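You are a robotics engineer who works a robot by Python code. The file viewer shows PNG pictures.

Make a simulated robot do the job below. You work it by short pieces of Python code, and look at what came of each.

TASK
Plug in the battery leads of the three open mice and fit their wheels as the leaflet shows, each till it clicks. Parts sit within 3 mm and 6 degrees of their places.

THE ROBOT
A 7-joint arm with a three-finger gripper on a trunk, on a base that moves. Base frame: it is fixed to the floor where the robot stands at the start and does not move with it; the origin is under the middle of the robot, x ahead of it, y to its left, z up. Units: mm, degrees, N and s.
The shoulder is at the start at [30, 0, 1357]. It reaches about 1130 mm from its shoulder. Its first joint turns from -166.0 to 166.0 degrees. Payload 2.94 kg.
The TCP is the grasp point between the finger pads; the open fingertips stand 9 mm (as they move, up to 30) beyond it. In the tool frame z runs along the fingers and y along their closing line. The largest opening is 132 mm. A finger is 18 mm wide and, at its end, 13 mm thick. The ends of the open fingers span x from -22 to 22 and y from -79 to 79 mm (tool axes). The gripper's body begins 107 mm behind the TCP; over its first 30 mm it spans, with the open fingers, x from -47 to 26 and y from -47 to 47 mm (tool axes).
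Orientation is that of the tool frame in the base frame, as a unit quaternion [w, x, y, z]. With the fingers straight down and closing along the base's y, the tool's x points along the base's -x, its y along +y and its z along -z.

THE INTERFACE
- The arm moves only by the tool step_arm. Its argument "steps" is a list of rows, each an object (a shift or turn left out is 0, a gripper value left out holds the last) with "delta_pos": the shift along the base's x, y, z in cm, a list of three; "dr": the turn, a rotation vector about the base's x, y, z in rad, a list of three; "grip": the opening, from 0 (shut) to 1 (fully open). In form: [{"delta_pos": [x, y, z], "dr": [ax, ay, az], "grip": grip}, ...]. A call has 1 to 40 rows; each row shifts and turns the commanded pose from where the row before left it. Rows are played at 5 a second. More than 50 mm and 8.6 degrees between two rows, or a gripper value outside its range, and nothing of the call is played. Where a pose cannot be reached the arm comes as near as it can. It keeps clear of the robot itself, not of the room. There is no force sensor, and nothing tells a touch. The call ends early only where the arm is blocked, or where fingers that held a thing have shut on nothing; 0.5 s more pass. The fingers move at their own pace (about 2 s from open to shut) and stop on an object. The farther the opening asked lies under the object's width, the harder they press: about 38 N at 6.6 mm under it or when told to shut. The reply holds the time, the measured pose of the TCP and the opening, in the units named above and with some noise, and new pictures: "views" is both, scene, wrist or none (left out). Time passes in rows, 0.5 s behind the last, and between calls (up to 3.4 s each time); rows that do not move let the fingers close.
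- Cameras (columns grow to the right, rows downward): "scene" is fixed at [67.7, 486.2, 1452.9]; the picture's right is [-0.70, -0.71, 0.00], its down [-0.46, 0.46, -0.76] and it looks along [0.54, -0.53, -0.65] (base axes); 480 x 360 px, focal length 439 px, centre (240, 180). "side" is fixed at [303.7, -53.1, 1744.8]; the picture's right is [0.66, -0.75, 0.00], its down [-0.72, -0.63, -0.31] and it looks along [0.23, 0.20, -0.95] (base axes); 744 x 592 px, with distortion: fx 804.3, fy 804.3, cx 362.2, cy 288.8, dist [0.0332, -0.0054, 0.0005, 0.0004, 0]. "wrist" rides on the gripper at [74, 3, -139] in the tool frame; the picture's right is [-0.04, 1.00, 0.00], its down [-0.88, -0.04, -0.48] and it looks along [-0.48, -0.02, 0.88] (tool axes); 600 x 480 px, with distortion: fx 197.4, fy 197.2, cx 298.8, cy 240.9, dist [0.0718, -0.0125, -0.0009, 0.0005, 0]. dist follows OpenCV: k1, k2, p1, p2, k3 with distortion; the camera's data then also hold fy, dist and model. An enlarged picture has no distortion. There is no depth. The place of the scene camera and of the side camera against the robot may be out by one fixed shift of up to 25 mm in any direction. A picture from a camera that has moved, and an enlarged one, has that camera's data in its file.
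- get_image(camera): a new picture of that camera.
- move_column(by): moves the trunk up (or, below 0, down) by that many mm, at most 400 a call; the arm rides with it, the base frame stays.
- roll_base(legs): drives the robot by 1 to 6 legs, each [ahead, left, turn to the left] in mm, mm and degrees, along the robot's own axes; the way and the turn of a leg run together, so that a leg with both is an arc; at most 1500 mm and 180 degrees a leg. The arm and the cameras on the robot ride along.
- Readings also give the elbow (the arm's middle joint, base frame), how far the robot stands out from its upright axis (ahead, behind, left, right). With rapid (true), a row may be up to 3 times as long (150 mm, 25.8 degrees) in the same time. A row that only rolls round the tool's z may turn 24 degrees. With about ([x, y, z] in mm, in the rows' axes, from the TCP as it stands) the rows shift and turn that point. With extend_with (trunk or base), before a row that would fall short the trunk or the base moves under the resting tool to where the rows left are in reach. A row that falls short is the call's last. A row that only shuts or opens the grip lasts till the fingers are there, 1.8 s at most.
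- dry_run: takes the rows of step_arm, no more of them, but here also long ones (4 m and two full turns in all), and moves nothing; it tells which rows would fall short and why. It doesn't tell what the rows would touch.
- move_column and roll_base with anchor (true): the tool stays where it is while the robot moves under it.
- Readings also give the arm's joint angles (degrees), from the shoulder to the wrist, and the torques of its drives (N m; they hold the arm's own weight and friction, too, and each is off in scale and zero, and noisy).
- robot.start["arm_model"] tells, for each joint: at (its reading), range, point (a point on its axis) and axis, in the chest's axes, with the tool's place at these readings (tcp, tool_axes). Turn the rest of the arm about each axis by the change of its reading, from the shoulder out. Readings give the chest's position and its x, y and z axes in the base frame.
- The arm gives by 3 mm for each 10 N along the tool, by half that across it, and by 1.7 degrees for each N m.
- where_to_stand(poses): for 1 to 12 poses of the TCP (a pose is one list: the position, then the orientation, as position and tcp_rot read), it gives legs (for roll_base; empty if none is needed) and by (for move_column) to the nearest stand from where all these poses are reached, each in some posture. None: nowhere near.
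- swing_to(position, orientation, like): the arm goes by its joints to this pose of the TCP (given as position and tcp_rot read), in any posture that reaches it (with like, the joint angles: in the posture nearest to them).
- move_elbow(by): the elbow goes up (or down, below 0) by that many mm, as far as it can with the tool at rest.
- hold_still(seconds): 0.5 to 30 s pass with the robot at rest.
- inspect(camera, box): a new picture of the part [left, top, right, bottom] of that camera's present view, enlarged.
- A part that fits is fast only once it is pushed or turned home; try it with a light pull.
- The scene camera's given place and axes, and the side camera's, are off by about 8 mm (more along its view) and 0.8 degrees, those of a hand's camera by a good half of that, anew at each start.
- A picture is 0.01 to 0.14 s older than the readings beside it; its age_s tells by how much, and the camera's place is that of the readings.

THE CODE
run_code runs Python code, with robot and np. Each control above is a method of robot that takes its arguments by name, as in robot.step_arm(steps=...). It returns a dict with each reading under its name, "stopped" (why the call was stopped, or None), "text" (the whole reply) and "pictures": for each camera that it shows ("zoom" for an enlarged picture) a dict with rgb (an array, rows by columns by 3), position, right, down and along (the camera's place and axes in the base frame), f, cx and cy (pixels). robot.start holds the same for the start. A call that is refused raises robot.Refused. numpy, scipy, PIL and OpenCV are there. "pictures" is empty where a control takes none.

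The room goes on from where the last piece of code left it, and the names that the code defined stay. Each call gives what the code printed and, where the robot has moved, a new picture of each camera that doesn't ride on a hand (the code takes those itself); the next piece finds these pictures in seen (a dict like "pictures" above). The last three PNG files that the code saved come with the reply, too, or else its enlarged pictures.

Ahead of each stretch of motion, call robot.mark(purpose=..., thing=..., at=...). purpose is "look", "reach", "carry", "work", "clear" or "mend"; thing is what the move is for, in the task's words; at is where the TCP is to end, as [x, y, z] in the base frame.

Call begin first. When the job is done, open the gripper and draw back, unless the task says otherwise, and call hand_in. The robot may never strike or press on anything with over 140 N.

Request:
begin()

```text
The code runs in /workdir/runs/start0.
t: 0.0
position: [434.5, -310.8, 1129.4]
tcp_rot: [-0.001, 0.0, 1.0, 0.001]
width: 132.1
joint angles: [37.7, 14.9, 25.9, 104.4, 0.1, 34.8, -37.8]
joint torques: [1.76, -19.55, -18.45, -8.5, 0.41, -0.32, 0.09]
elbow: [216.9, -145.0, 1714.5]
trunk travel left (down, up): [-420.0, 120.0]
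robot x, y, heading: [-1.7, 2.8, 0.5]
stands out: [502.0, 270.0, 280.0, 399.0]
chest position: [4.2, -2.3, 1356.0]
chest axes: [[1.0, 0.0, -0.0036], [0.0, 1.0, 0.0014], [0.0036, -0.0014, 1.0]]
at 0 s; pictures: scene, side
```

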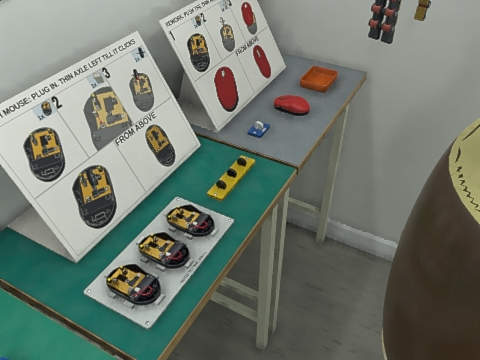

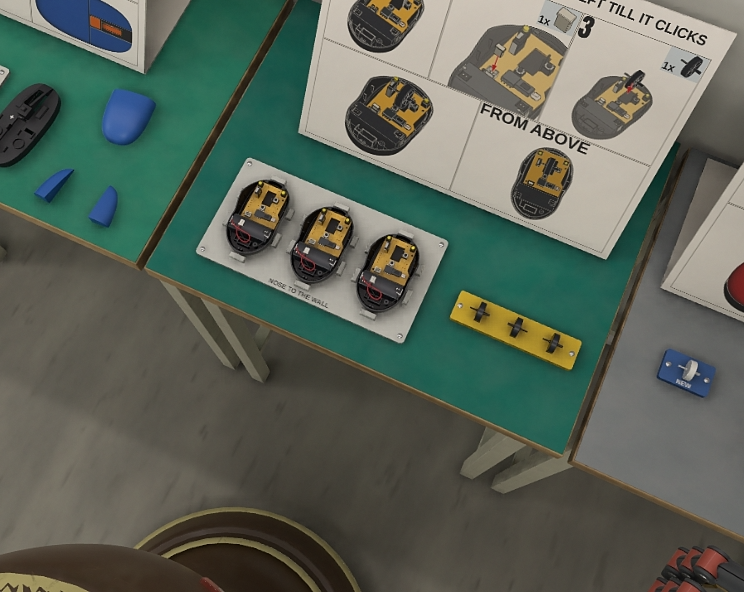

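```python
from PIL import Image
print(robot.start.keys())
print({k:v for k,v in robot.start.items() if k not in('pictures',)})
for k,p in robot.start['pictures'].items():
    print(k,{a:b for a,b in p.items() if a!='rgb'})
def save(p,n):
    Image.fromarray(p['rgb']).save(n)
r=robot.inspect(camera='scene',box=[0,20,220,270]); save(r['pictures']['zoom'],'a.png'); print(r['text'])
r=robot.inspect(camera='side',box=[290,0,744,270]); save(r['pictures']['zoom'],'b.png')
r=robot.inspect(camera='side',box=[190,140,460,350]); save(r['pictures']['zoom'],'c.png')
```

```text
dict_keys(['stopped', 'text', 't', 'position', 'tcp_rot', 'width', 'joint angles', 'joint torques', 'elbow', 'trunk travel left (down, up)', 'robot x, y, heading', 'stands out', 'chest position', 'chest axes', 'pictures', 'arm_model'])
{'stopped': None, 'text': 't: 0.0\nposition: [434.5, -310.8, 1129.4]\ntcp_rot: [-0.001, 0.0, 1.0, 0.001]\nwidth: 132.1\njoint angles: [37.7, 14.9, 25.9, 104.4, 0.1, 34.8, -37.8]\njoint torques: [1.76, -19.55, -18.45, -8.5, 0.41, -0.32, 0.09]\nelbow: [216.9, -145.0, 1714.5]\ntrunk travel left (down, up): [-420.0, 120.0]\nrobot x, y, heading: [-1.7, 2.8, 0.5]\nstands out: [502.0, 270.0, 280.0, 399.0]\nchest position: [4.2, -2.3, 1356.0]\nchest axes: [[1.0, 0.0, -0.0036], [0.0, 1.0, 0.0014], [0.0036, -0.0014, 1.0]]', 't': 0.0, 'position': [434.5, -310.8, 1129.4], 'tcp_rot': [-0.001, 0.0, 1.0, 0.001], 'width': 132.1, 'joint angles': [37.7, 14.9, 25.9, 104.4, 0.1, 34.8, -37.8], 'joint torques': [1.76, -19.55, -18.45, -8.5, 0.41, -0.32, 0.09], 'elbow': [216.9, -145.0, 1714.5], 'trunk travel left (down, up)': [-420.0, 120.0], 'robot x, y, heading': [-1.7, 2.8, 0.5], 'stands out': [502.0, 270.0, 280.0, 399.0], 'chest position': [4.2, -2.3, 1356.0], 'chest axes': [[1.0, 0.0, -0.0036], [0.0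, 1.0, 0.0014], [0.0036, -0.0014, 1.0]], 'arm_model': {'at': [37.67, 14.88, 25.87, 104.35, 0.11, 34.77, -37.75], 'range': [[-164.0, 164.0], [-84.0, 118.0], [-26.0, 95.0], [2.0, 147.0], [-164.0, 164.0], [-115.0, 115.0], [-172.0, 172.0]], 'point': [[25.7, 1.7, -176.8], [25.1, 1.9, 1.2], [69.7, -32.8, 217.5], [209.7, -141.1, 360.4], [296.8, -208.2, 276.2], [424.7, -306.7, 46.6], [425.2, -306.8, -23.4]], 'axis': [[0.0036, -0.0014, -1.0], [0.6111, 0.7915, 0.0011], [0.6111, 0.7915, 0.0011], [0.6111, 0.7915, 0.0011], [0.4558, -0.3508, -0.818], [0.6123, 0.7906, 0.0022], [0.0061, -0.002, -1.0]], 'slides': [False, False, False, False, False, False, False], 'tcp': [426.4, -307.2, -221.4], 'tool_axes': [[-1.0, 0.0001, -0.0061], [0.0001, 1.0, -0.002], [0.0061, -0.002, -1.0]]}}
scene {'position': array([  67.7,  486.2, 1452.9]), 'right': array([-0.7021, -0.7121,  0.    ]), 'down': array([-0.4615,  0.455 , -0.7616]), 'along': array([ 0.5423, -0.5347, -0.6481]), 'f': 439.2, 'cx': 240.0, 'cy': 180.0, 'age_s': 0.028}
wrist {'position': array([ 361.2, -307.4, 1268.3]), 'right': array([0.0425, 0.9991, 0.0011]), 'down': array([ 0.8792, -0.0379,  0.4751]), 'along': array([ 0.4747, -0.0192, -0.8799]), 'f': 197.4, 'cx': 298.8, 'cy': 240.9, 'fy': 197.2, 'dist': array([ 0.0718, -0.0125, -0.0009,  0.0005,  0.    ]), 'model': 'radial', 'age_s': 0.035}
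side {'position': array([ 303.7,  -53.1, 1744.8]), 'right': array([ 0.6594, -0.7518,  0.    ]), 'down': array([-0.7151, -0.6272, -0.3086]), 'along': array([ 0.232 ,  0.2035, -0.9512]), 'f': 804.3, 'cx': 362.2, 'cy': 288.8, 'fy': 804.3, 'dist': array([ 0.0332, -0.0054,  0.0005,  0.0004,  0.    ]), 'model': 'radial', 'age_s': 0.023}
1.44 times; it has an f, cx and cy of its own
at 0 s; pictures: a.png, b.png, c.png
```

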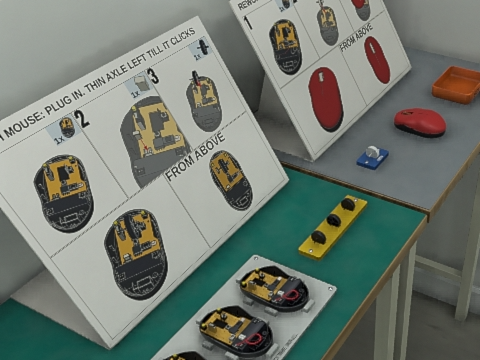

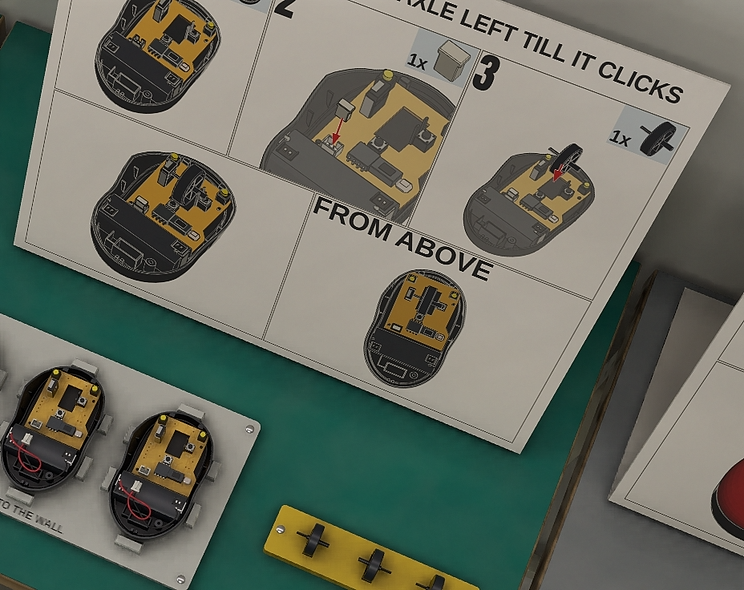

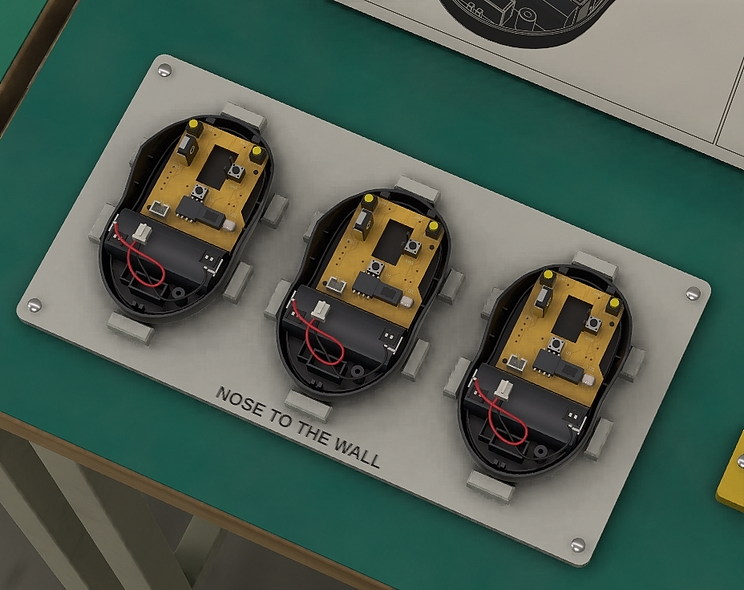

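```python
def zoom(cam,box,n=None):
    r=robot.inspect(camera=cam,box=box); p=r['pictures']['zoom']
    if n: save(p,n)
    return p
zoom('side',[440,0,590,120],'a.png')
zoom('side',[565,40,715,160],'b.png')
zoom('side',[485,135,605,230],'c.png')
```

```text
at 0 s; pictures: a.png, b.png, c.png
```

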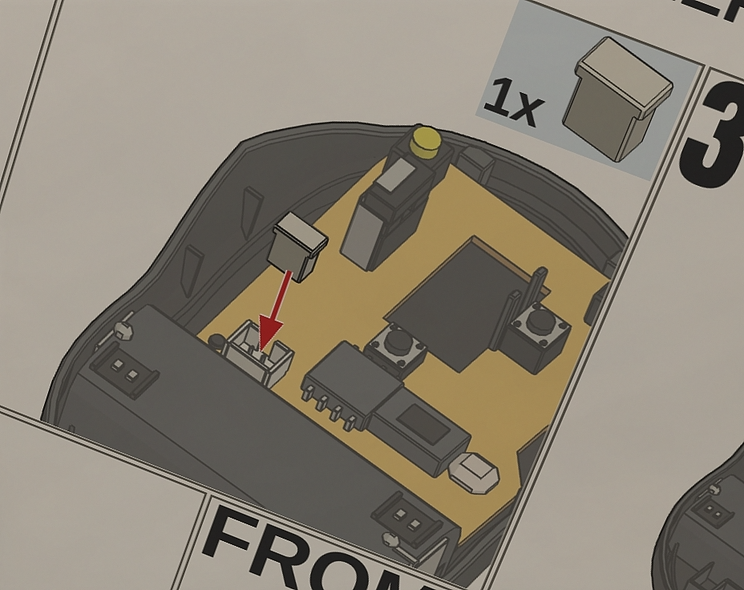

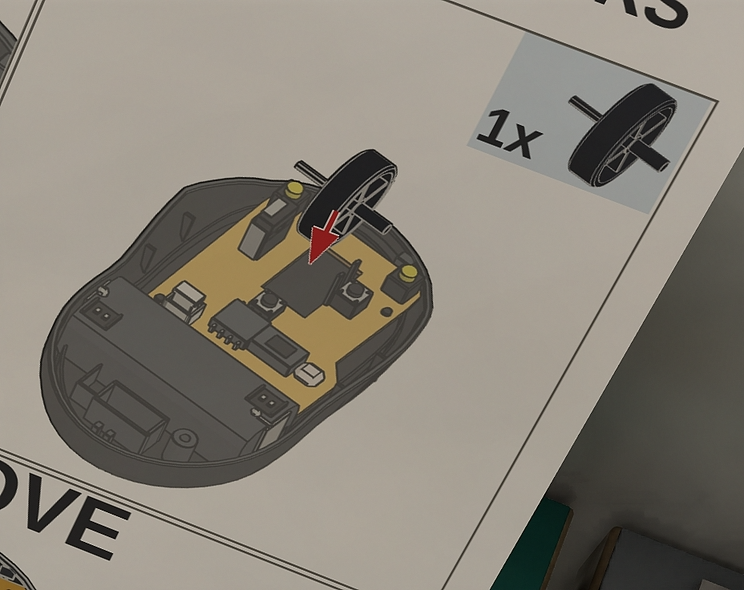

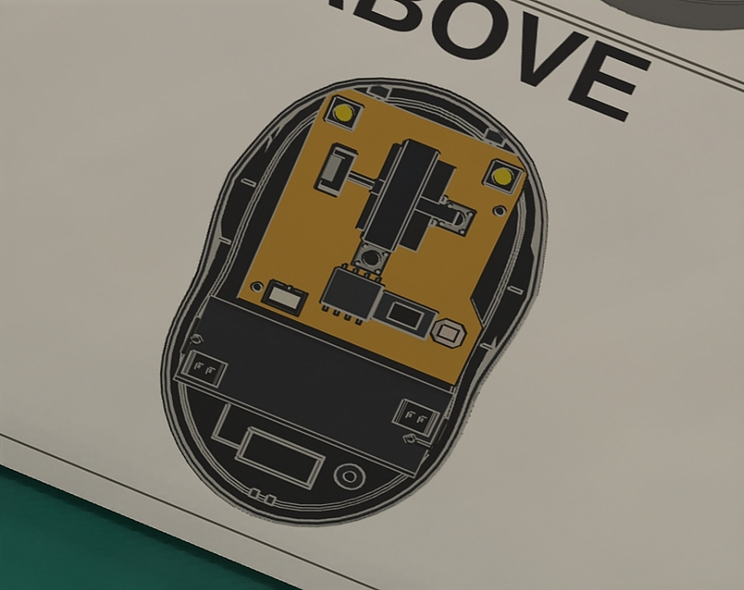

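```python
S1=zoom('side',[200,168,324,267],'a.png')
S2=zoom('side',[260,195,384,294],'b.png')
S3=zoom('side',[326,223,450,322],'c.png')
print({a:b for a,b in S1.items() if a!='rgb'})
```

```text
{'position': array([ 303.7,  -53.1, 1744.8]), 'right': array([ 0.6594, -0.7518,  0.    ]), 'down': array([-0.7151, -0.6272, -0.3086]), 'along': array([ 0.232 ,  0.2035, -0.9512]), 'f': 4796.5, 'cx': 968.9, 'cy': 719.7, 'age_s': 0.023}
at 0 s; pictures: a.png, b.png, c.png
```

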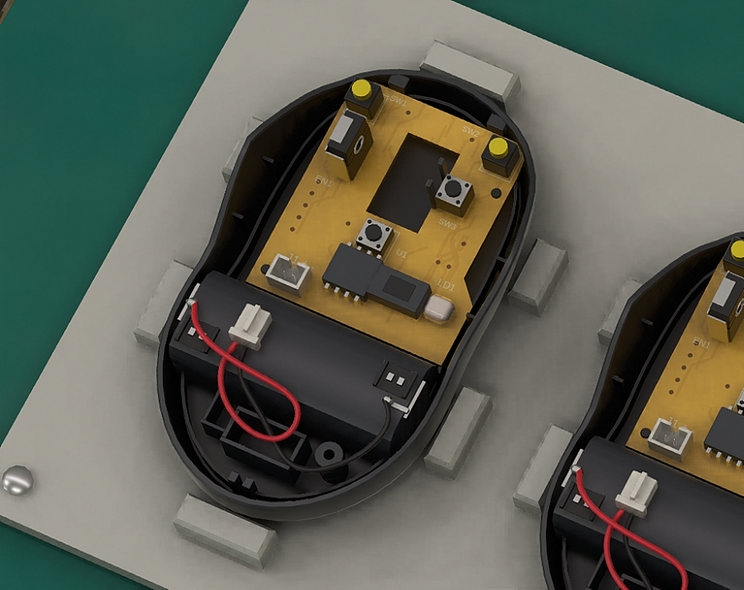

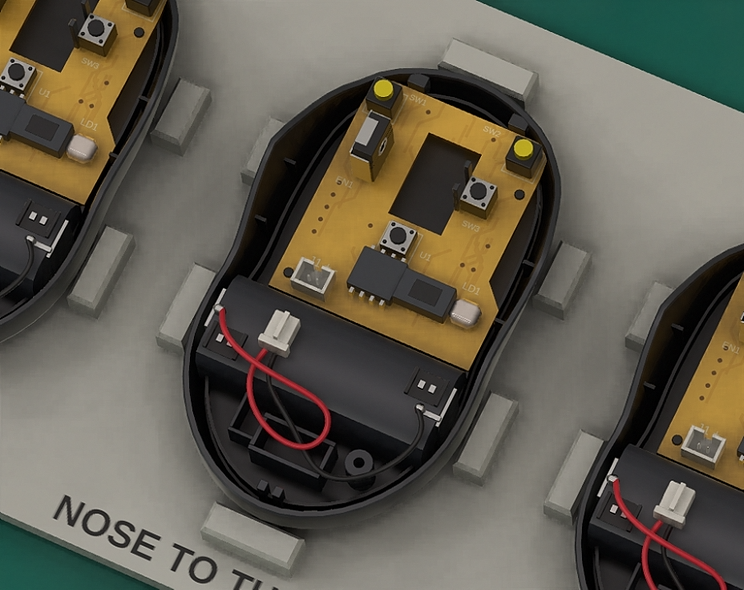

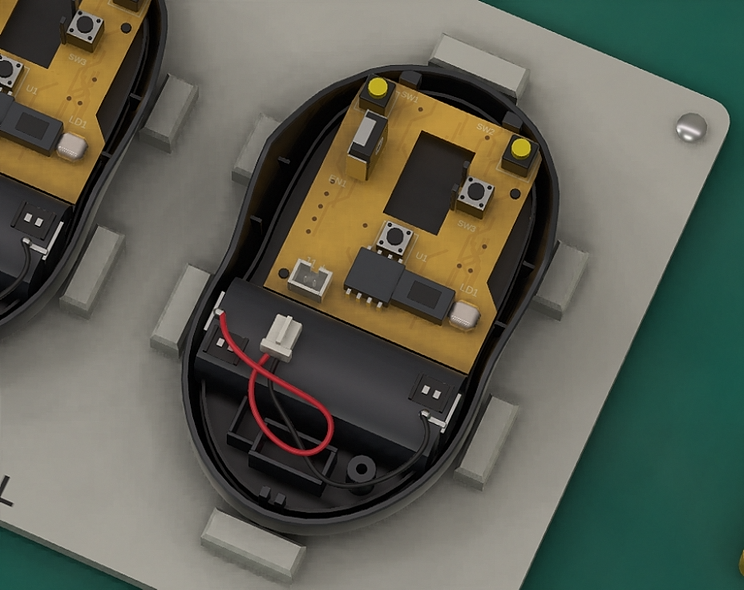

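```python
SW=zoom('side',[445,275,585,387],'a.png')
zoom('scene',[190,145,270,205],'b.png')
r=robot.get_image(camera='wrist'); save(r['pictures']['wrist'],'c.png')
```

```text
at 0 s; pictures: a.png, b.png, c.png
```

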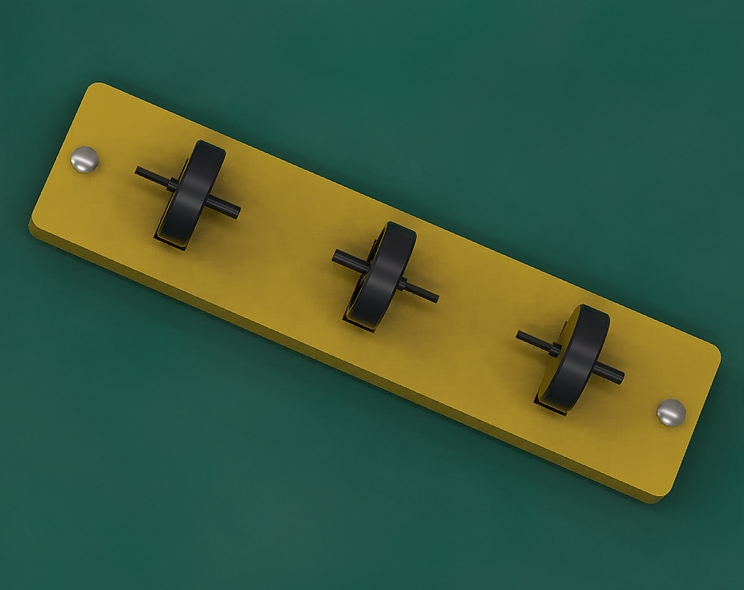

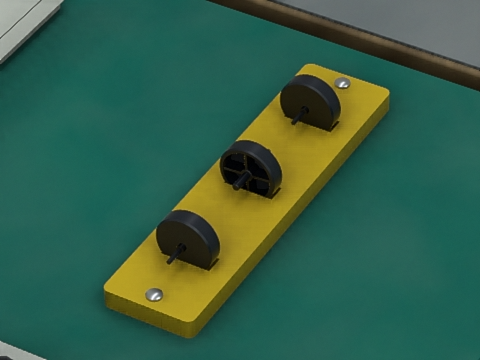

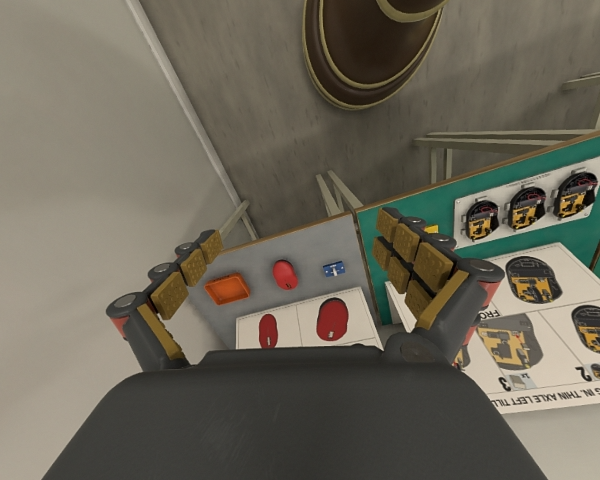

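```python
def up(p,box,s=3):
    im=Image.fromarray(p['rgb']).crop(box)
    return im.resize((im.width*s,im.height*s),Image.LANCZOS)
zoom('side',[225,203,267,236],'a.png')
zoom('scene',[100,255,170,310],'b.png')
zoom('scene',[157,196,227,248],'c.png')
```

```text
at 0 s; pictures: a.png, b.png, c.png
```

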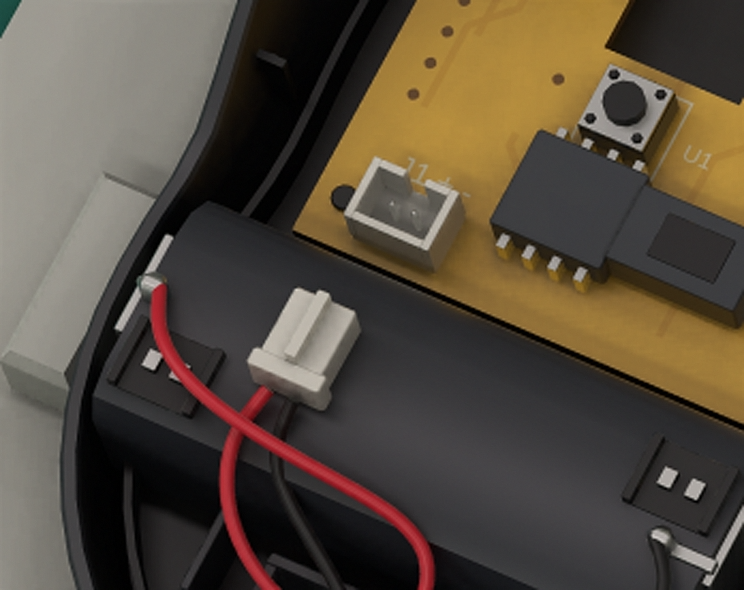

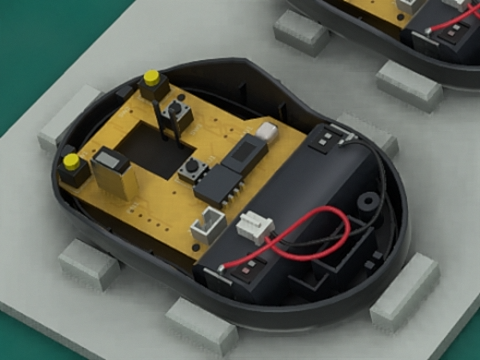

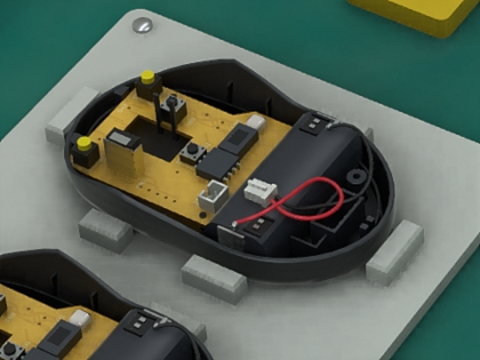

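```python
zoom('wrist',[350,190,520,340],'a.png')
zoom('side',[335,65,455,160],'b.png')
zoom('scene',[0,25,160,145],'c.png')
```

```text
at 0 s; pictures: a.png, b.png, c.png
```

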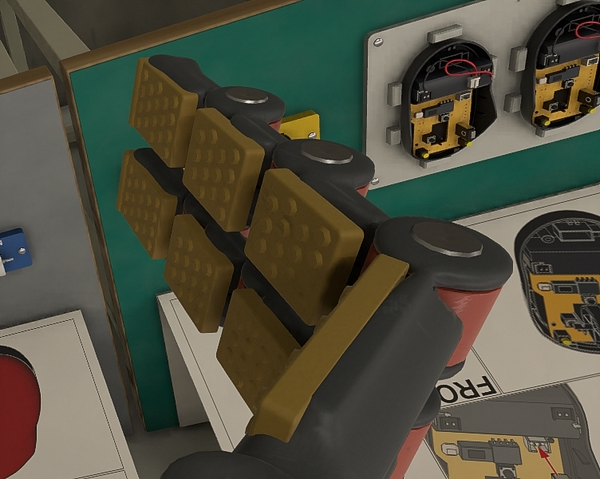

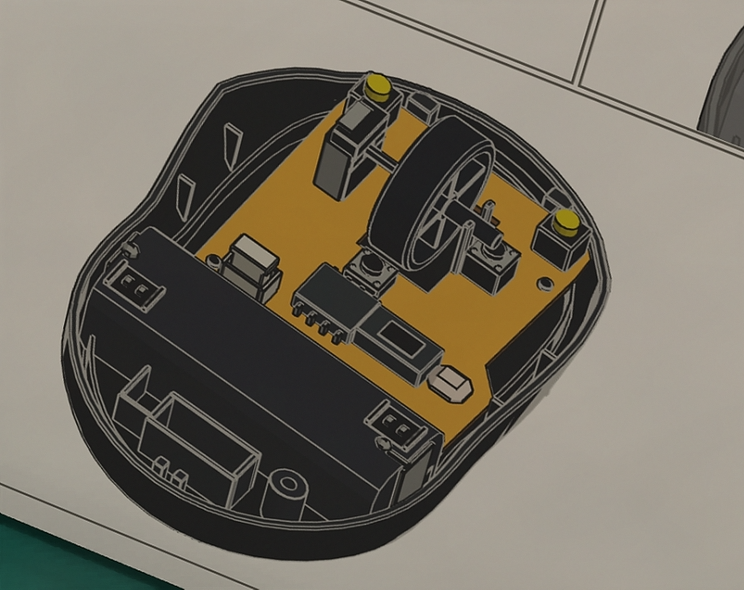

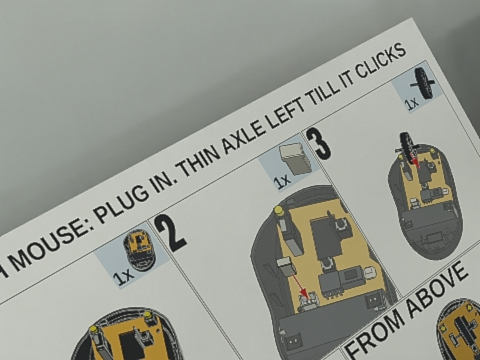

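```python
import cv2, pickle, scipy
from scipy.spatial.transform import Rotation as Rot
from scipy.optimize import least_squares
from scipy import ndimage as ndi
from PIL import ImageDraw
np.set_printoptions(precision=3,suppress=True,linewidth=160)
SZ={'side':(744,592),'scene':(480,360),'wrist':(600,480)}
def z6(cam,c,k=6,n=None):
    W,H=SZ[cam]; w,h=W/k,H/k
    l=int(round(min(max(c[0]-w/2,0),W-w))); t=int(round(min(max(c[1]-h/2,0),H-h)))
    p=zoom(cam,[l,t,int(round(l+w)),int(round(t+h))],n); p['cam']=cam
    return p
def Rc(p):
    M=np.array([p['right'],p['down'],p['along']]); u,s,v=np.linalg.svd(M); return u@v
def ray(p,uv):
    d=Rc(p).T@np.array([(uv[0]-p['cx'])/p['f'],(uv[1]-p['cy'])/p.get('fy',p['f']),1]); return d/np.linalg.norm(d)
def proj(p,X):
    q=(np.atleast_2d(X)-p['position'])@Rc(p).T
    x=q[:,0]/q[:,2]; y=q[:,1]/q[:,2]
    if 'dist' in p:
        k1,k2,p1,p2,k3=p['dist']; r2=x*x+y*y; s=1+k1*r2+k2*r2*r2
        x,y=x*s+2*p1*x*y+p2*(r2+2*x*x), y*s+p1*(r2+2*y*y)+2*p2*x*y
    return np.stack([p['cx']+p['f']*x,p['cy']+p.get('fy',p['f'])*y],1)
def tri(obs):
    A=np.zeros((3,3));b=np.zeros(3)
    for p,uv in obs:
        d=ray(p,uv);M=np.eye(3)-np.outer(d,d);A+=M;b+=M@p['position']
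    X=np.linalg.solve(A,b)
    return X,[round(float(np.linalg.norm(np.cross(X-p['position'],ray(p,uv)))),2) for p,uv in obs]
def yellow(p):
    a=p['rgb'].astype(float); m=(a[...,1]>120)&(a[...,1]>0.88*a[...,0])&(a[...,2]<0.5*a[...,1])
    m=ndi.binary_opening(m,iterations=1); L,n=ndi.label(m); out=[]
    for i in range(1,n+1):
        yy,xx=np.nonzero(L==i)
        if len(xx)>20: out.append((round(xx.mean(),1),round(yy.mean(),1),len(xx)))
    return out
for p in (S1,S2,S3,SW): p['cam']='side'
C1=z6('scene',(133,284));C2=z6('scene',(164,251));C3=z6('scene',(191,221)); CW=z6('scene',(230,177))
W1=z6('wrist',(550,200),n='a.png');W3=z6('wrist',(490,215),n='b.png')
for n,p in dict(S1=S1,S2=S2,S3=S3,C1=C1,C2=C2,C3=C3,W1=W1,W3=W3).items(): print(n,[tuple(map(float,y)) for y in yellow(p)])
print({a:b for a,b in W1.items() if a!='rgb'})
im=Image.new('RGB',(960,720))
for i,p in enumerate((C1,C2,C3,CW)): im.paste(Image.fromarray(p['rgb']),(480*(i%2),360*(i//2)))
im.save('c.png')
```

```text
S1 [(361.0, 87.6, 236.0), (497.7, 145.8, 240.0), (737.7, 248.7, 181.0)]
S2 [(383.0, 87.9, 253.0), (522.9, 147.4, 256.0)]
S3 [(377.4, 86.1, 261.0), (520.8, 146.9, 261.0)]
C1 [(170.0, 75.4, 100.0), (96.6, 152.0, 124.0)]
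C2 [(167.2, 81.2, 82.0), (103.8, 147.3, 105.0)]
C3 [(164.5, 94.0, 64.0), (109.1, 151.7, 83.0), (5.3, 261.2, 82.0)]
W1 [(473.7, 309.6, 43.0), (380.8, 336.7, 22.0), (218.2, 378.9, 52.0), (127.6, 404.0, 40.0)]
W3 [(539.7, 293.4, 33.0), (453.9, 315.9, 55.0), (304.7, 355.2, 46.0), (223.4, 376.5, 27.0)]
{'position': array([ 361.2, -307.4, 1268.3]), 'right': array([0.043, 0.999, 0.001]), 'down': array([ 0.879, -0.038,  0.475]), 'along': array([ 0.475, -0.019, -0.88 ]), 'f': 1252.8, 'cx': -1173.3, 'cy': 482.0, 'age_s': 0.035, 'cam': 'wrist'}
at 0 s; pictures: a.png, b.png, c.png
```

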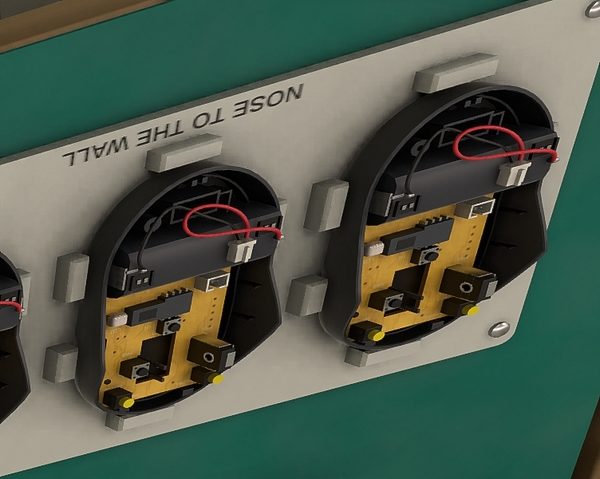

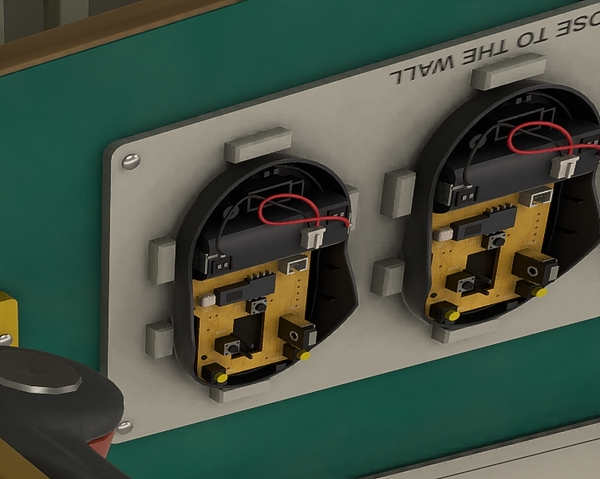

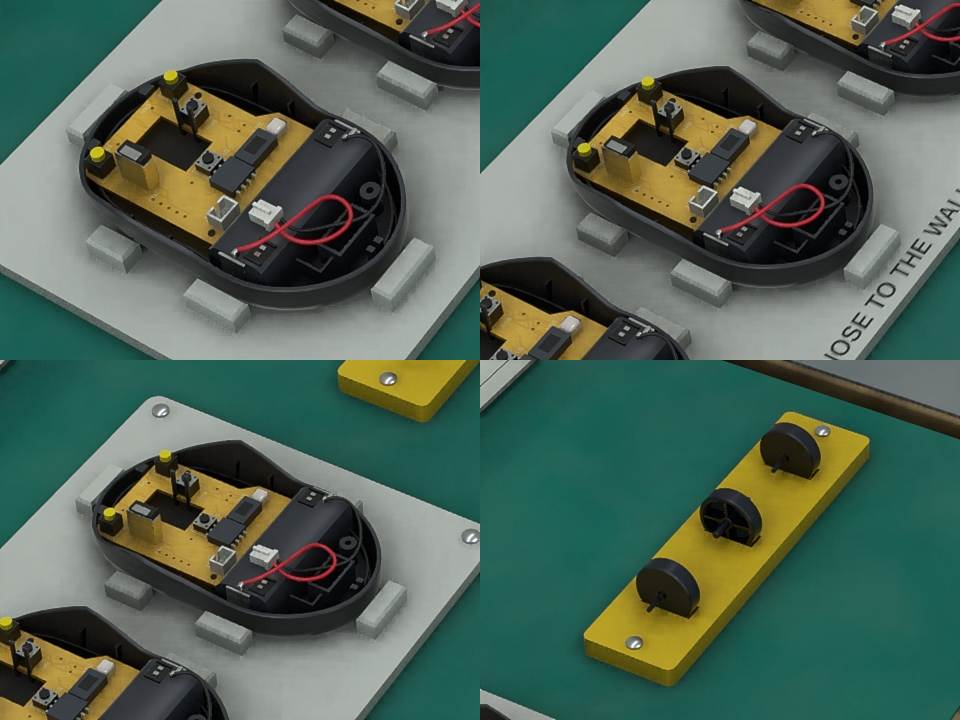

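```python
O={ 'Y1L':[(S1,(361,87.6)),(C1,(96.6,152)),(W1,(473.7,309.6))],
'Y1R':[(S1,(497.7,145.8)),(C1,(170,75.4)),(W1,(380,336))],
'Y2L':[(S2,(383,87.9)),(C2,(103.8,147.3)),(W1,(218.2,378.9))],
'Y2R':[(S2,(522.9,147.4)),(C2,(167.2,81.2)),(W1,(127.6,403.5))],
'Y3L':[(S3,(377.4,86.1)),(C3,(109.1,151.7)),(W3,(304.7,355.2))],
'Y3R':[(S3,(520.8,146.9)),(C3,(164.5,94)),(W3,(222.5,377))]}
for k,o in O.items(): print(k,tri(o[:2]),tri(o))
P0=robot.start['pictures']
for k,o in {'w1 thin':[(SW,(137,170)),(CW,(169,250))],'w2 thick':[(SW,(334,256)),(CW,(232,176))],'w3 thin':[(SW,(518,334)),(CW,(293,111))],'scrL':[(SW,(84,158)),(CW,(154,283))],'scrR':[(SW,(671,412)),(CW,(342,70))],
 'leafBL':[(P0['side'],(299,132)),(P0['scene'],(76,262))],'leafBR':[(P0['side'],(607,259)),(P0['scene'],(200,145))],'leafTR':[(P0['side'],(737,34)),(P0['scene'],(138,31))]}.items(): print(k,tri(o))
zoom('wrist',[100,215,250,335],'a.png')
zoom('side',[290,0,440,120],'b.png')
```

```text
Y1L (array([543.861, 323.647, 847.656]), [1.27, 1.27]) (array([556.023, 322.643, 822.292]), [12.26, 8.22, 9.6])
Y1R (array([553.027, 293.876, 846.92 ]), [1.27, 1.27]) (array([565.138, 291.99 , 822.415]), [12.07, 7.95, 9.38])
Y2L (array([569.016, 241.395, 846.251]), [1.28, 1.28]) (array([581.001, 238.011, 822.483]), [11.87, 7.92, 9.32])
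Y2R (array([578.212, 211.494, 845.532]), [1.28, 1.28]) (array([590.252, 207.291, 822.203]), [11.82, 7.78, 9.24])
Y3L (array([594.194, 158.855, 844.935]), [1.32, 1.32]) (array([605.812, 153.374, 822.526]), [11.36, 7.77, 9.07])
Y3R (array([603.437, 128.799, 844.245]), [1.29, 1.29]) (array([614.712, 122.719, 822.636]), [10.98, 7.6, 8.83])
w1 thin (array([592.721,  31.219, 838.195]), [1.52, 1.52])
w2 thick (array([607.075, -13.73 , 836.854]), [2.19, 2.19])
w3 thin (array([619.047, -55.682, 837.174]), [1.49, 1.49])
scrL (array([588.776,  42.4  , 832.295]), [1.35, 1.35])
scrR (array([629.084, -91.926, 831.474]), [1.42, 1.42])
leafBL (array([631.53 , 341.532, 831.982]), [0.49, 0.49])
leafBR (array([753.753, -54.702, 825.329]), [0.82, 0.82])
leafTR (array([ 896.304,  -14.507, 1080.739]), [2.96, 2.96])
at 0 s; pictures: a.png, b.png
```

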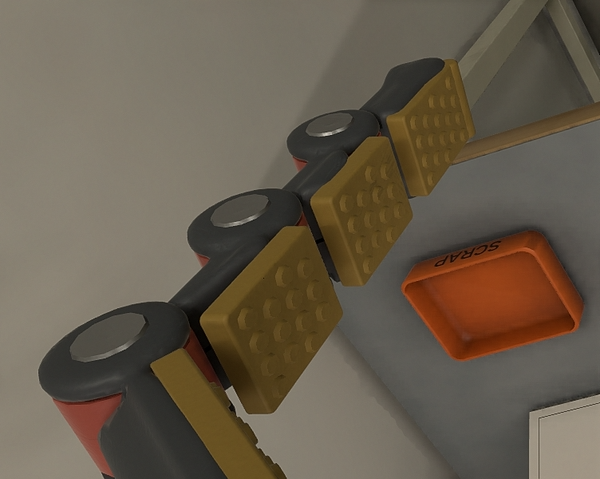

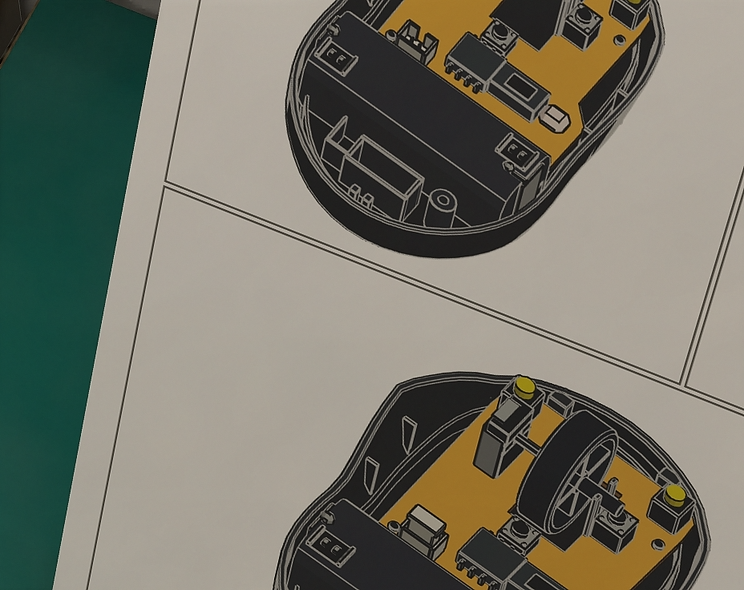

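```python
for i in range(3):
    r=robot.get_image(camera='wrist'); p=r['pictures']['wrist']; print(r['text'],p['position'],repr(p['right'].tolist()),[k for k in r])
def mosaic(ims,cols,n):
    w=max(i.width for i in ims);h=max(i.height for i in ims)
    M=Image.new('RGB',(w*cols,h*((len(ims)+cols-1)//cols)))
    for i,m in enumerate(ims): M.paste(m,(w*(i%cols),h*(i//cols)))
    M.save(n)
def crop(p,c,r=40,s=5,grid=10,marks=None):
    rx,ry=(r,r) if np.isscalar(r) else r
    l,t=int(round(c[0]-rx)),int(round(c[1]-ry))
    im=Image.fromarray(p['rgb']).crop((l,t,l+2*rx,t+2*ry)).resize((2*rx*s,2*ry*s),Image.BICUBIC)
    d=ImageDraw.Draw(im)
    if grid:
        for x in range((l//grid+1)*grid,l+2*rx,grid):
            X=(x-l+.5)*s; d.line([X,0,X,6],fill=(0,255,255)); d.text((X-8,7),str(x),fill=(0,255,255))
            for y in range((t//grid+1)*grid,t+2*ry,grid):
                Y=(y-t+.5)*s; d.point([X,Y],fill=(0,255,255))
        for y in range((t//grid+1)*grid,t+2*ry,grid):
            Y=(y-t+.5)*s; d.line([0,Y,6,Y],fill=(0,255,255)); d.text((8,Y-5),str(y),fill=(0,255,255))
    if marks is not None:
        for u,v in marks:
            X,Y=(u-l+.5)*s,(v-t+.5)*s; d.ellipse([X-2,Y-2,X+2,Y+2],outline=(255,0,255))
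    return im
LM={'JFL':{'side':(249,162),'scene':(89,291),'wrist':(583,213)},
'JBL':{'side':(203,249),'scene':(147,323),'wrist':(598,162)},
'JFR':{'side':(442,243),'scene':(177,199),'wrist':(461,246)},
'JBR':{'side':(400,337),'scene':(229,221),'wrist':(462,202)},
'RL':{'side':(461,305),'scene':(216,194),'wrist':(440,232)},
'RR':{'side':(571,353),'scene':(247,159)},
'BL':{'side':(667,365),'scene':(253,132),'wrist':(340,268)},
'BR':{'side':(706,381),'scene':(265,124),'wrist':(326,270)}}
LP={}
for cam in ('side','scene','wrist'):
    ims=[]
    for k,v in LM.items():
        if cam in v:
            p=z6(cam,v[cam]); LP[k,cam]=p
            P=P0[cam]; uv=np.array(v[cam],float)
            if 'dist' in P:
                xy=cv2.undistortPoints(uv.reshape(1,1,2),np.array([[P['f'],0,P['cx']],[0,P['fy'],P['cy']],[0,0,1]]),P['dist']).ravel()
            else: xy=(uv-[P['cx'],P['cy']])/P['f']
            c=xy*p['f']+[p['cx'],p['cy']]
            ims.append(crop(p,c,30,5))
    mosaic(ims,4,cam+'_lm.png')
```

```text
taken [ 361.2 -307.4 1268.3] [0.0425, 0.9991, 0.0011] ['stopped', 'text', 'taken', 'pictures']
taken [ 361.2 -307.4 1268.3] [0.0425, 0.9991, 0.0011] ['stopped', 'text', 'taken', 'pictures']
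taken [ 361.2 -307.4 1268.3] [0.0425, 0.9991, 0.0011] ['stopped', 'text', 'taken', 'pictures']
at 0 s; pictures: side_lm.png, scene_lm.png, wrist_lm.png
```

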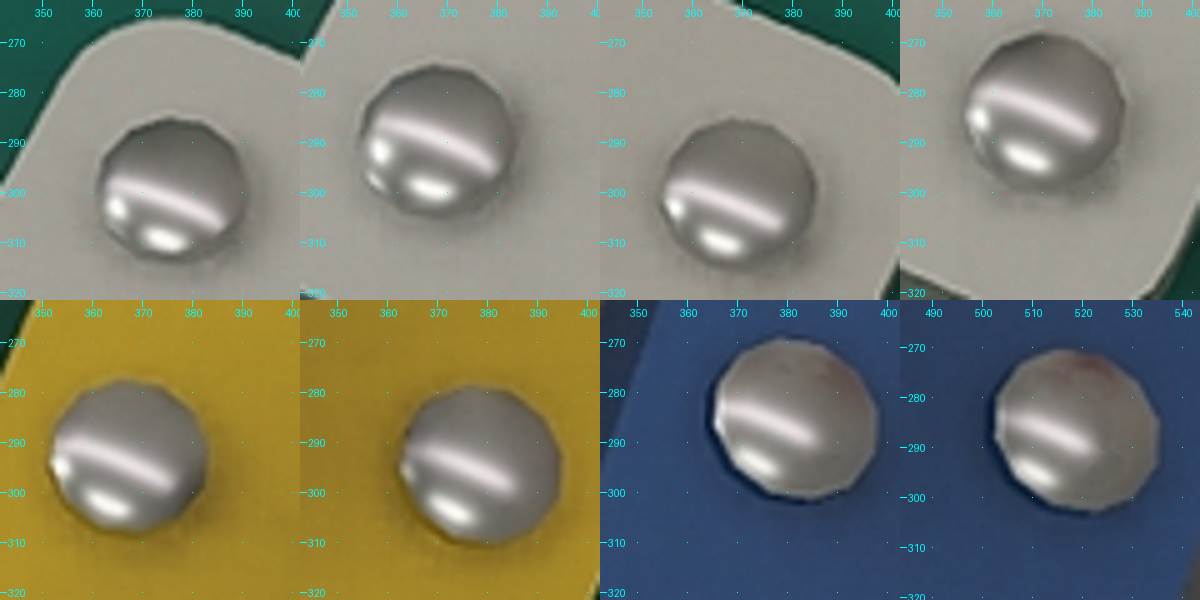

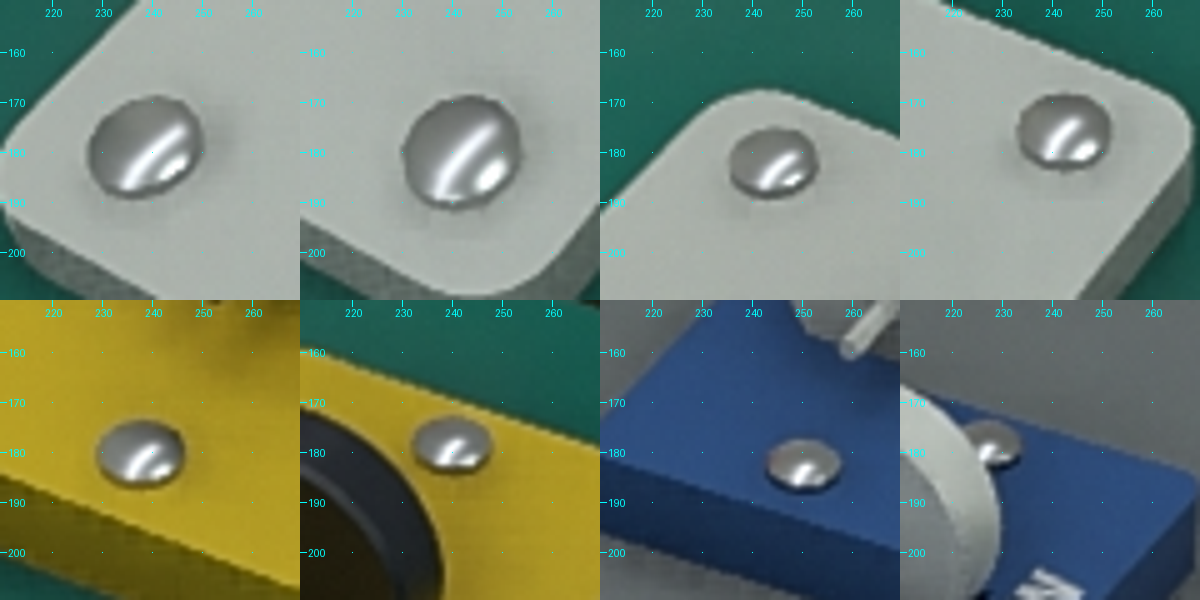

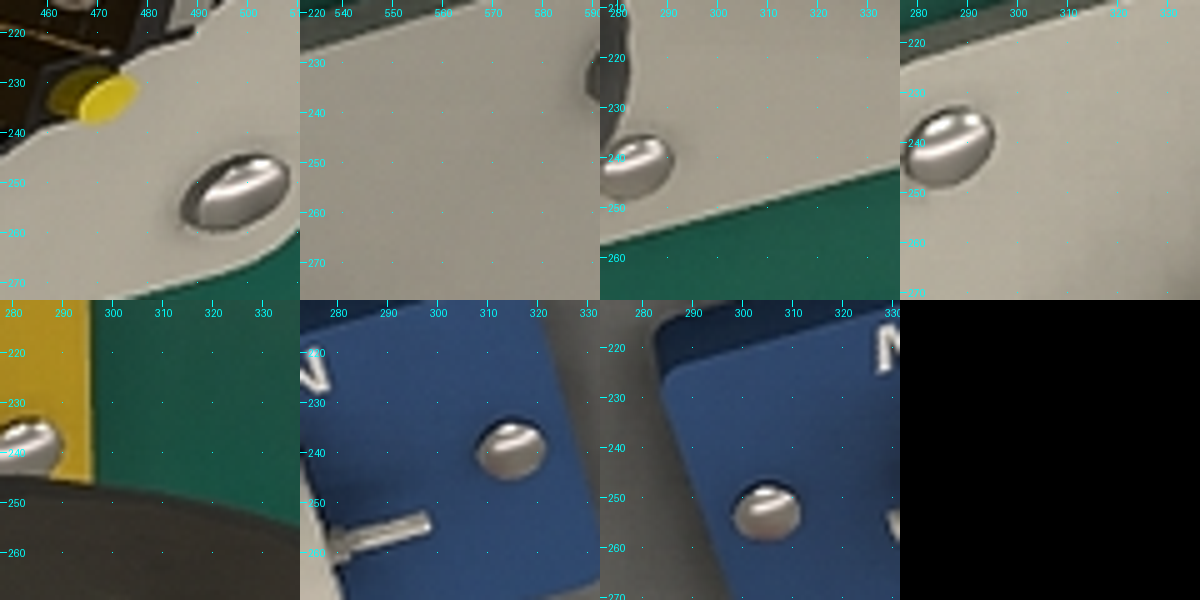

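```python
def ytop(p,c,r=14):
    l,t=int(round(c[0]))-r,int(round(c[1]))-r
    if l<0 or t<0: return None
    a=p['rgb'][t:t+2*r+1,l:l+2*r+1].astype(float)
    hue=(a[...,1]>0.84*a[...,0])&(a[...,2]<0.55*a[...,1])&(a[...,1]>60)
    if hue.sum()<15: return None
    g=np.percentile(a[...,1][hue],80)
    m=ndi.binary_fill_holes(hue&(a[...,1]>0.84*g)); m=ndi.binary_opening(m)
    L,n=ndi.label(m)
    if n==0: return None
    i=1+np.argmax(ndi.sum(m,L,range(1,n+1))); yy,xx=np.nonzero(L==i)
    return (l+xx.mean(),t+yy.mean())
OBS=[]  # (name, picture, uv, sigma)
ims=[]
for k,o in O.items():
    for p,uv in o:
        c=ytop(p,uv); OBS.append((k,p,c,0.6)); ims.append(crop(p,c,16,6,0,[c]))
mosaic(ims,6,'a.png')
pk={'side':dict(JFL=(376.1,299.8),JBL=(368,289.8),JFR=(369.9,300.2),JBR=(370.5,283.9),RL=(367.2,292.8),RR=(378.6,294.5),BL=(381.5,285.1),BR=(518.8,286.6)),
'scene':dict(JFL=(238.6,179),JBL=(241.8,180),JFR=(244,182.1),JBR=(242.4,175.9),RL=(237.7,180.2),RR=(239.9,178.6),BL=(250,182.4),BR=(226.6,178.5)),
'wrist':dict(JFL=(497.5,252),JFR=(283.3,242),JBR=(286.2,241),RL=(282.5,239.5),BL=(314.7,239.4),BR=(305,252.7))}
for cam in pk:
    for k,uv in pk[cam].items(): OBS.append((k,LP[k,cam],uv,0.8))
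def Rq(q): return Rot.from_quat([q[1],q[2],q[3],q[0]]).as_matrix()
R0=Rq(robot.start['tcp_rot']); w=P0['wrist']
print(R0.T@(w['position']-robot.start['position']), Rc(w)@R0)
for n,p,uv,s in OBS:
    if p['cam']=='wrist': p['pose']=0
names=sorted({o[0] for o in OBS})
X0=np.array([tri([(p,uv) for n,p,uv,s in OBS if n==k])[0] for k in names])
def cor(p,v):
    q=dict(p); R=Rc(p)@Rot.from_rotvec(v[3:]*np.pi/180).as_matrix().T
    q['position']=p['position']+v[:3]; q['right'],q['down'],q['along']=R; return q
def res(x):
    cv={'side':x[0:6],'scene':x[6:12],'wrist':x[12:18]}; sh=x[18:21]; X=dict(zip(names,x[21:].reshape(-1,3))); r=[]
    for n,p,uv,s in OBS: r+=list((proj(cor(p,cv[p['cam']]),X[n])[0]-np.array(uv)-.5)/s)
    for c in('side','scene'): r+=list((cv[c][:3]-sh)/6)+list(cv[c][3:]/.5)
    r+=list(sh/14)+list(cv['wrist'][:3]/3)+list(cv['wrist'][3:]/.3)
    for g in (['JFL','JBL','JFR','JBR'],['RL','RR'],['BL','BR'],[k for k in names if k[0]=='Y']):
        z=np.array([X[k][2] for k in g]); r+=list((z-z.mean())/.1)
    return np.array(r)
sol=least_squares(res,np.r_[np.zeros(21),X0.ravel()])
print(sol.cost,sol.x[:21].reshape(-1,3)); XX=dict(zip(names,sol.x[21:].reshape(-1,3)))
cov=np.linalg.inv(sol.jac.T@sol.jac); sd=np.sqrt(np.diag(cov))
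for i,k in enumerate(names): print(k,XX[k],sd[21+3*i:24+3*i])
print(np.abs(sol.fun[:2*len(OBS)]).max())
CV={'side':sol.x[0:6],'scene':sol.x[6:12],'wrist':sol.x[12:18]}
for a,b in [('JFL','JFR'),('JBL','JBR'),('JFL','JBL'),('Y1L','Y2L'),('Y2L','Y3L'),('Y1L','Y1R'),('Y2L','Y2R'),('Y3L','Y3R'),('RL','RR')]:
    d=XX[a]-XX[b]; print(a,b,np.linalg.norm(d).round(2),np.degrees(np.arctan2(d[1],d[0])).round(2))
```

```text
[  73.578    3.678 -138.746] [[-0.042  0.999  0.001]
 [-0.878 -0.037 -0.477]
 [-0.476 -0.021  0.879]]
3.7665594903229853 [[  9.771 -10.681 -18.245]
 [ -0.062  -0.025  -0.23 ]
 [ -0.965  -6.363 -12.502]
 [  0.111   0.067   0.14 ]
 [ -0.185   0.358   0.647]
 [ -0.022   0.082  -0.066]
 [  4.032  -7.805 -14.08 ]]
BL [ 703.992 -197.584  805.252] [5.858 3.474 7.118]
BR [ 716.906 -241.475  805.249] [6.012 3.395 7.12 ]
JBL [450.609 313.819 801.904] [4.266 7.737 6.896]
JBR [525.38   60.068 801.899] [4.275 5.152 6.89 ]
JFL [572.68  349.756 801.907] [5.    8.236 6.896]
JFR [647.582  96.014 801.913] [5.281 5.61  6.896]
RL [600.745  29.428 805.069] [4.827 4.928 6.9  ]
RR [ 640.704 -106.185  805.065] [5.133 3.869 6.905]
Y1L [557.867 315.413 816.221] [4.819 7.833 6.723]
Y1R [566.929 284.867 816.205] [4.83  7.506 6.722]
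Y2L [582.689 231.45  816.211] [4.863 6.943 6.722]
Y2R [591.64  200.912 816.222] [4.89  6.626 6.722]
Y3L [607.388 147.463 816.23 ] [4.953 6.085 6.723]
Y3R [616.385 116.934 816.213] [4.997 5.784 6.724]
0.7067160888296797
JFL JFR 264.57 106.45
JBL JBR 264.54 106.42
JFL JBL 127.25 16.4
Y1L Y2L 87.55 106.47
Y2L Y3L 87.54 106.39
Y1L Y1R 31.86 106.52
Y2L Y2R 31.82 106.34
Y3L Y3R 31.83 106.42
RL RR 141.38 106.42
at 0 s; pictures: a.png
```

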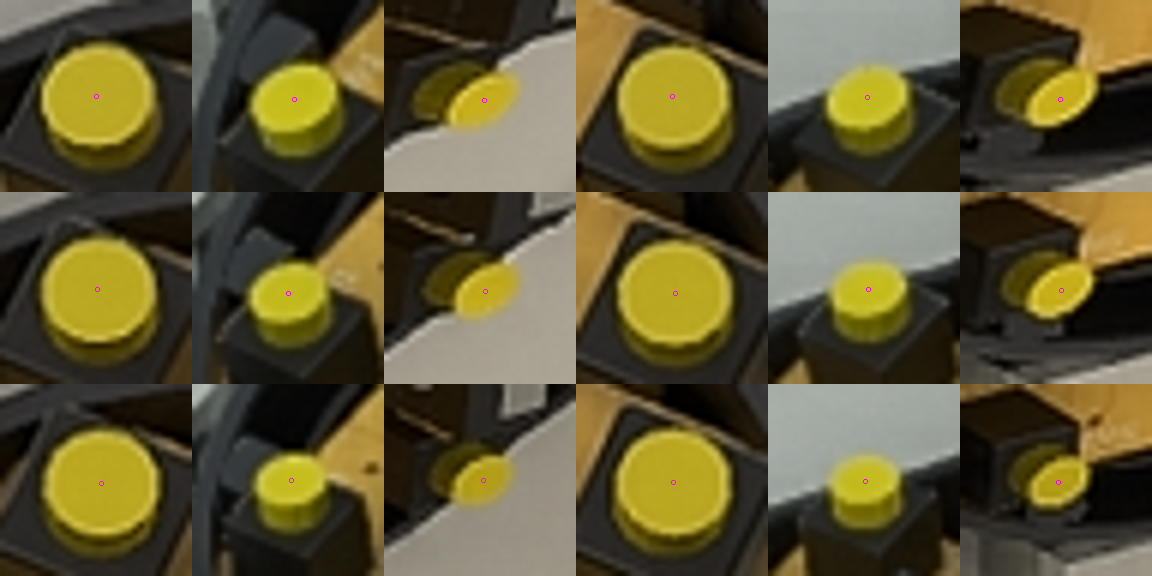

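```python
def res2(x):
    X=dict(zip(names,x[21:].reshape(-1,3)))
    return np.r_[res(x),(np.linalg.norm(X['JFL']-X['JFR'])-266)/.1]
sol=least_squares(res2,sol.x); XX=dict(zip(names,sol.x[21:].reshape(-1,3)))
CV={'side':sol.x[0:6],'scene':sol.x[6:12],'wrist':sol.x[12:18]}
def frames():
    global HD,RM,MO
    d=XX['JFL']-XX['JFR']+XX['JBL']-XX['JBR']+XX['Y1L']-XX['Y3R']; HD=np.arctan2(d[1],d[0])-np.pi/2
    RM=Rot.from_euler('z',HD).as_matrix(); MO={i:(XX[f'Y{i}L']+XX[f'Y{i}R'])/2 for i in (1,2,3)}
frames(); print(np.degrees(HD),MO)
def K(p): return cor(p,CV[p['cam']])
def inM(p,i):
    q=dict(K(p)); q['position']=RM.T@(q['position']-MO[i])
    for a in('right','down','along'): q[a]=RM.T@q[a]
    return q
def triM(obs): return tri([(inM(p,i),np.array(uv)+.5) for p,i,uv in obs])
def prM(p,i,X): return proj(inM(p,i),np.array(X,float))-.5
crop(S1,(270,303),(55,55),8).save('a.png')
crop(C1,(245,212),(55,35),9).save('b.png')
mosaic([crop(W1,(497,190),(45,38),8),crop(W3,(303,250),(35,35),8)],2,'c.png')
```

```text
16.43553236269332 {1: array([563.594, 303.31 , 813.622]), 2: array([588.5  , 218.903, 813.626]), 3: array([613.363, 134.472, 813.63 ])}
at 0 s; pictures: a.png, b.png, c.png
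```

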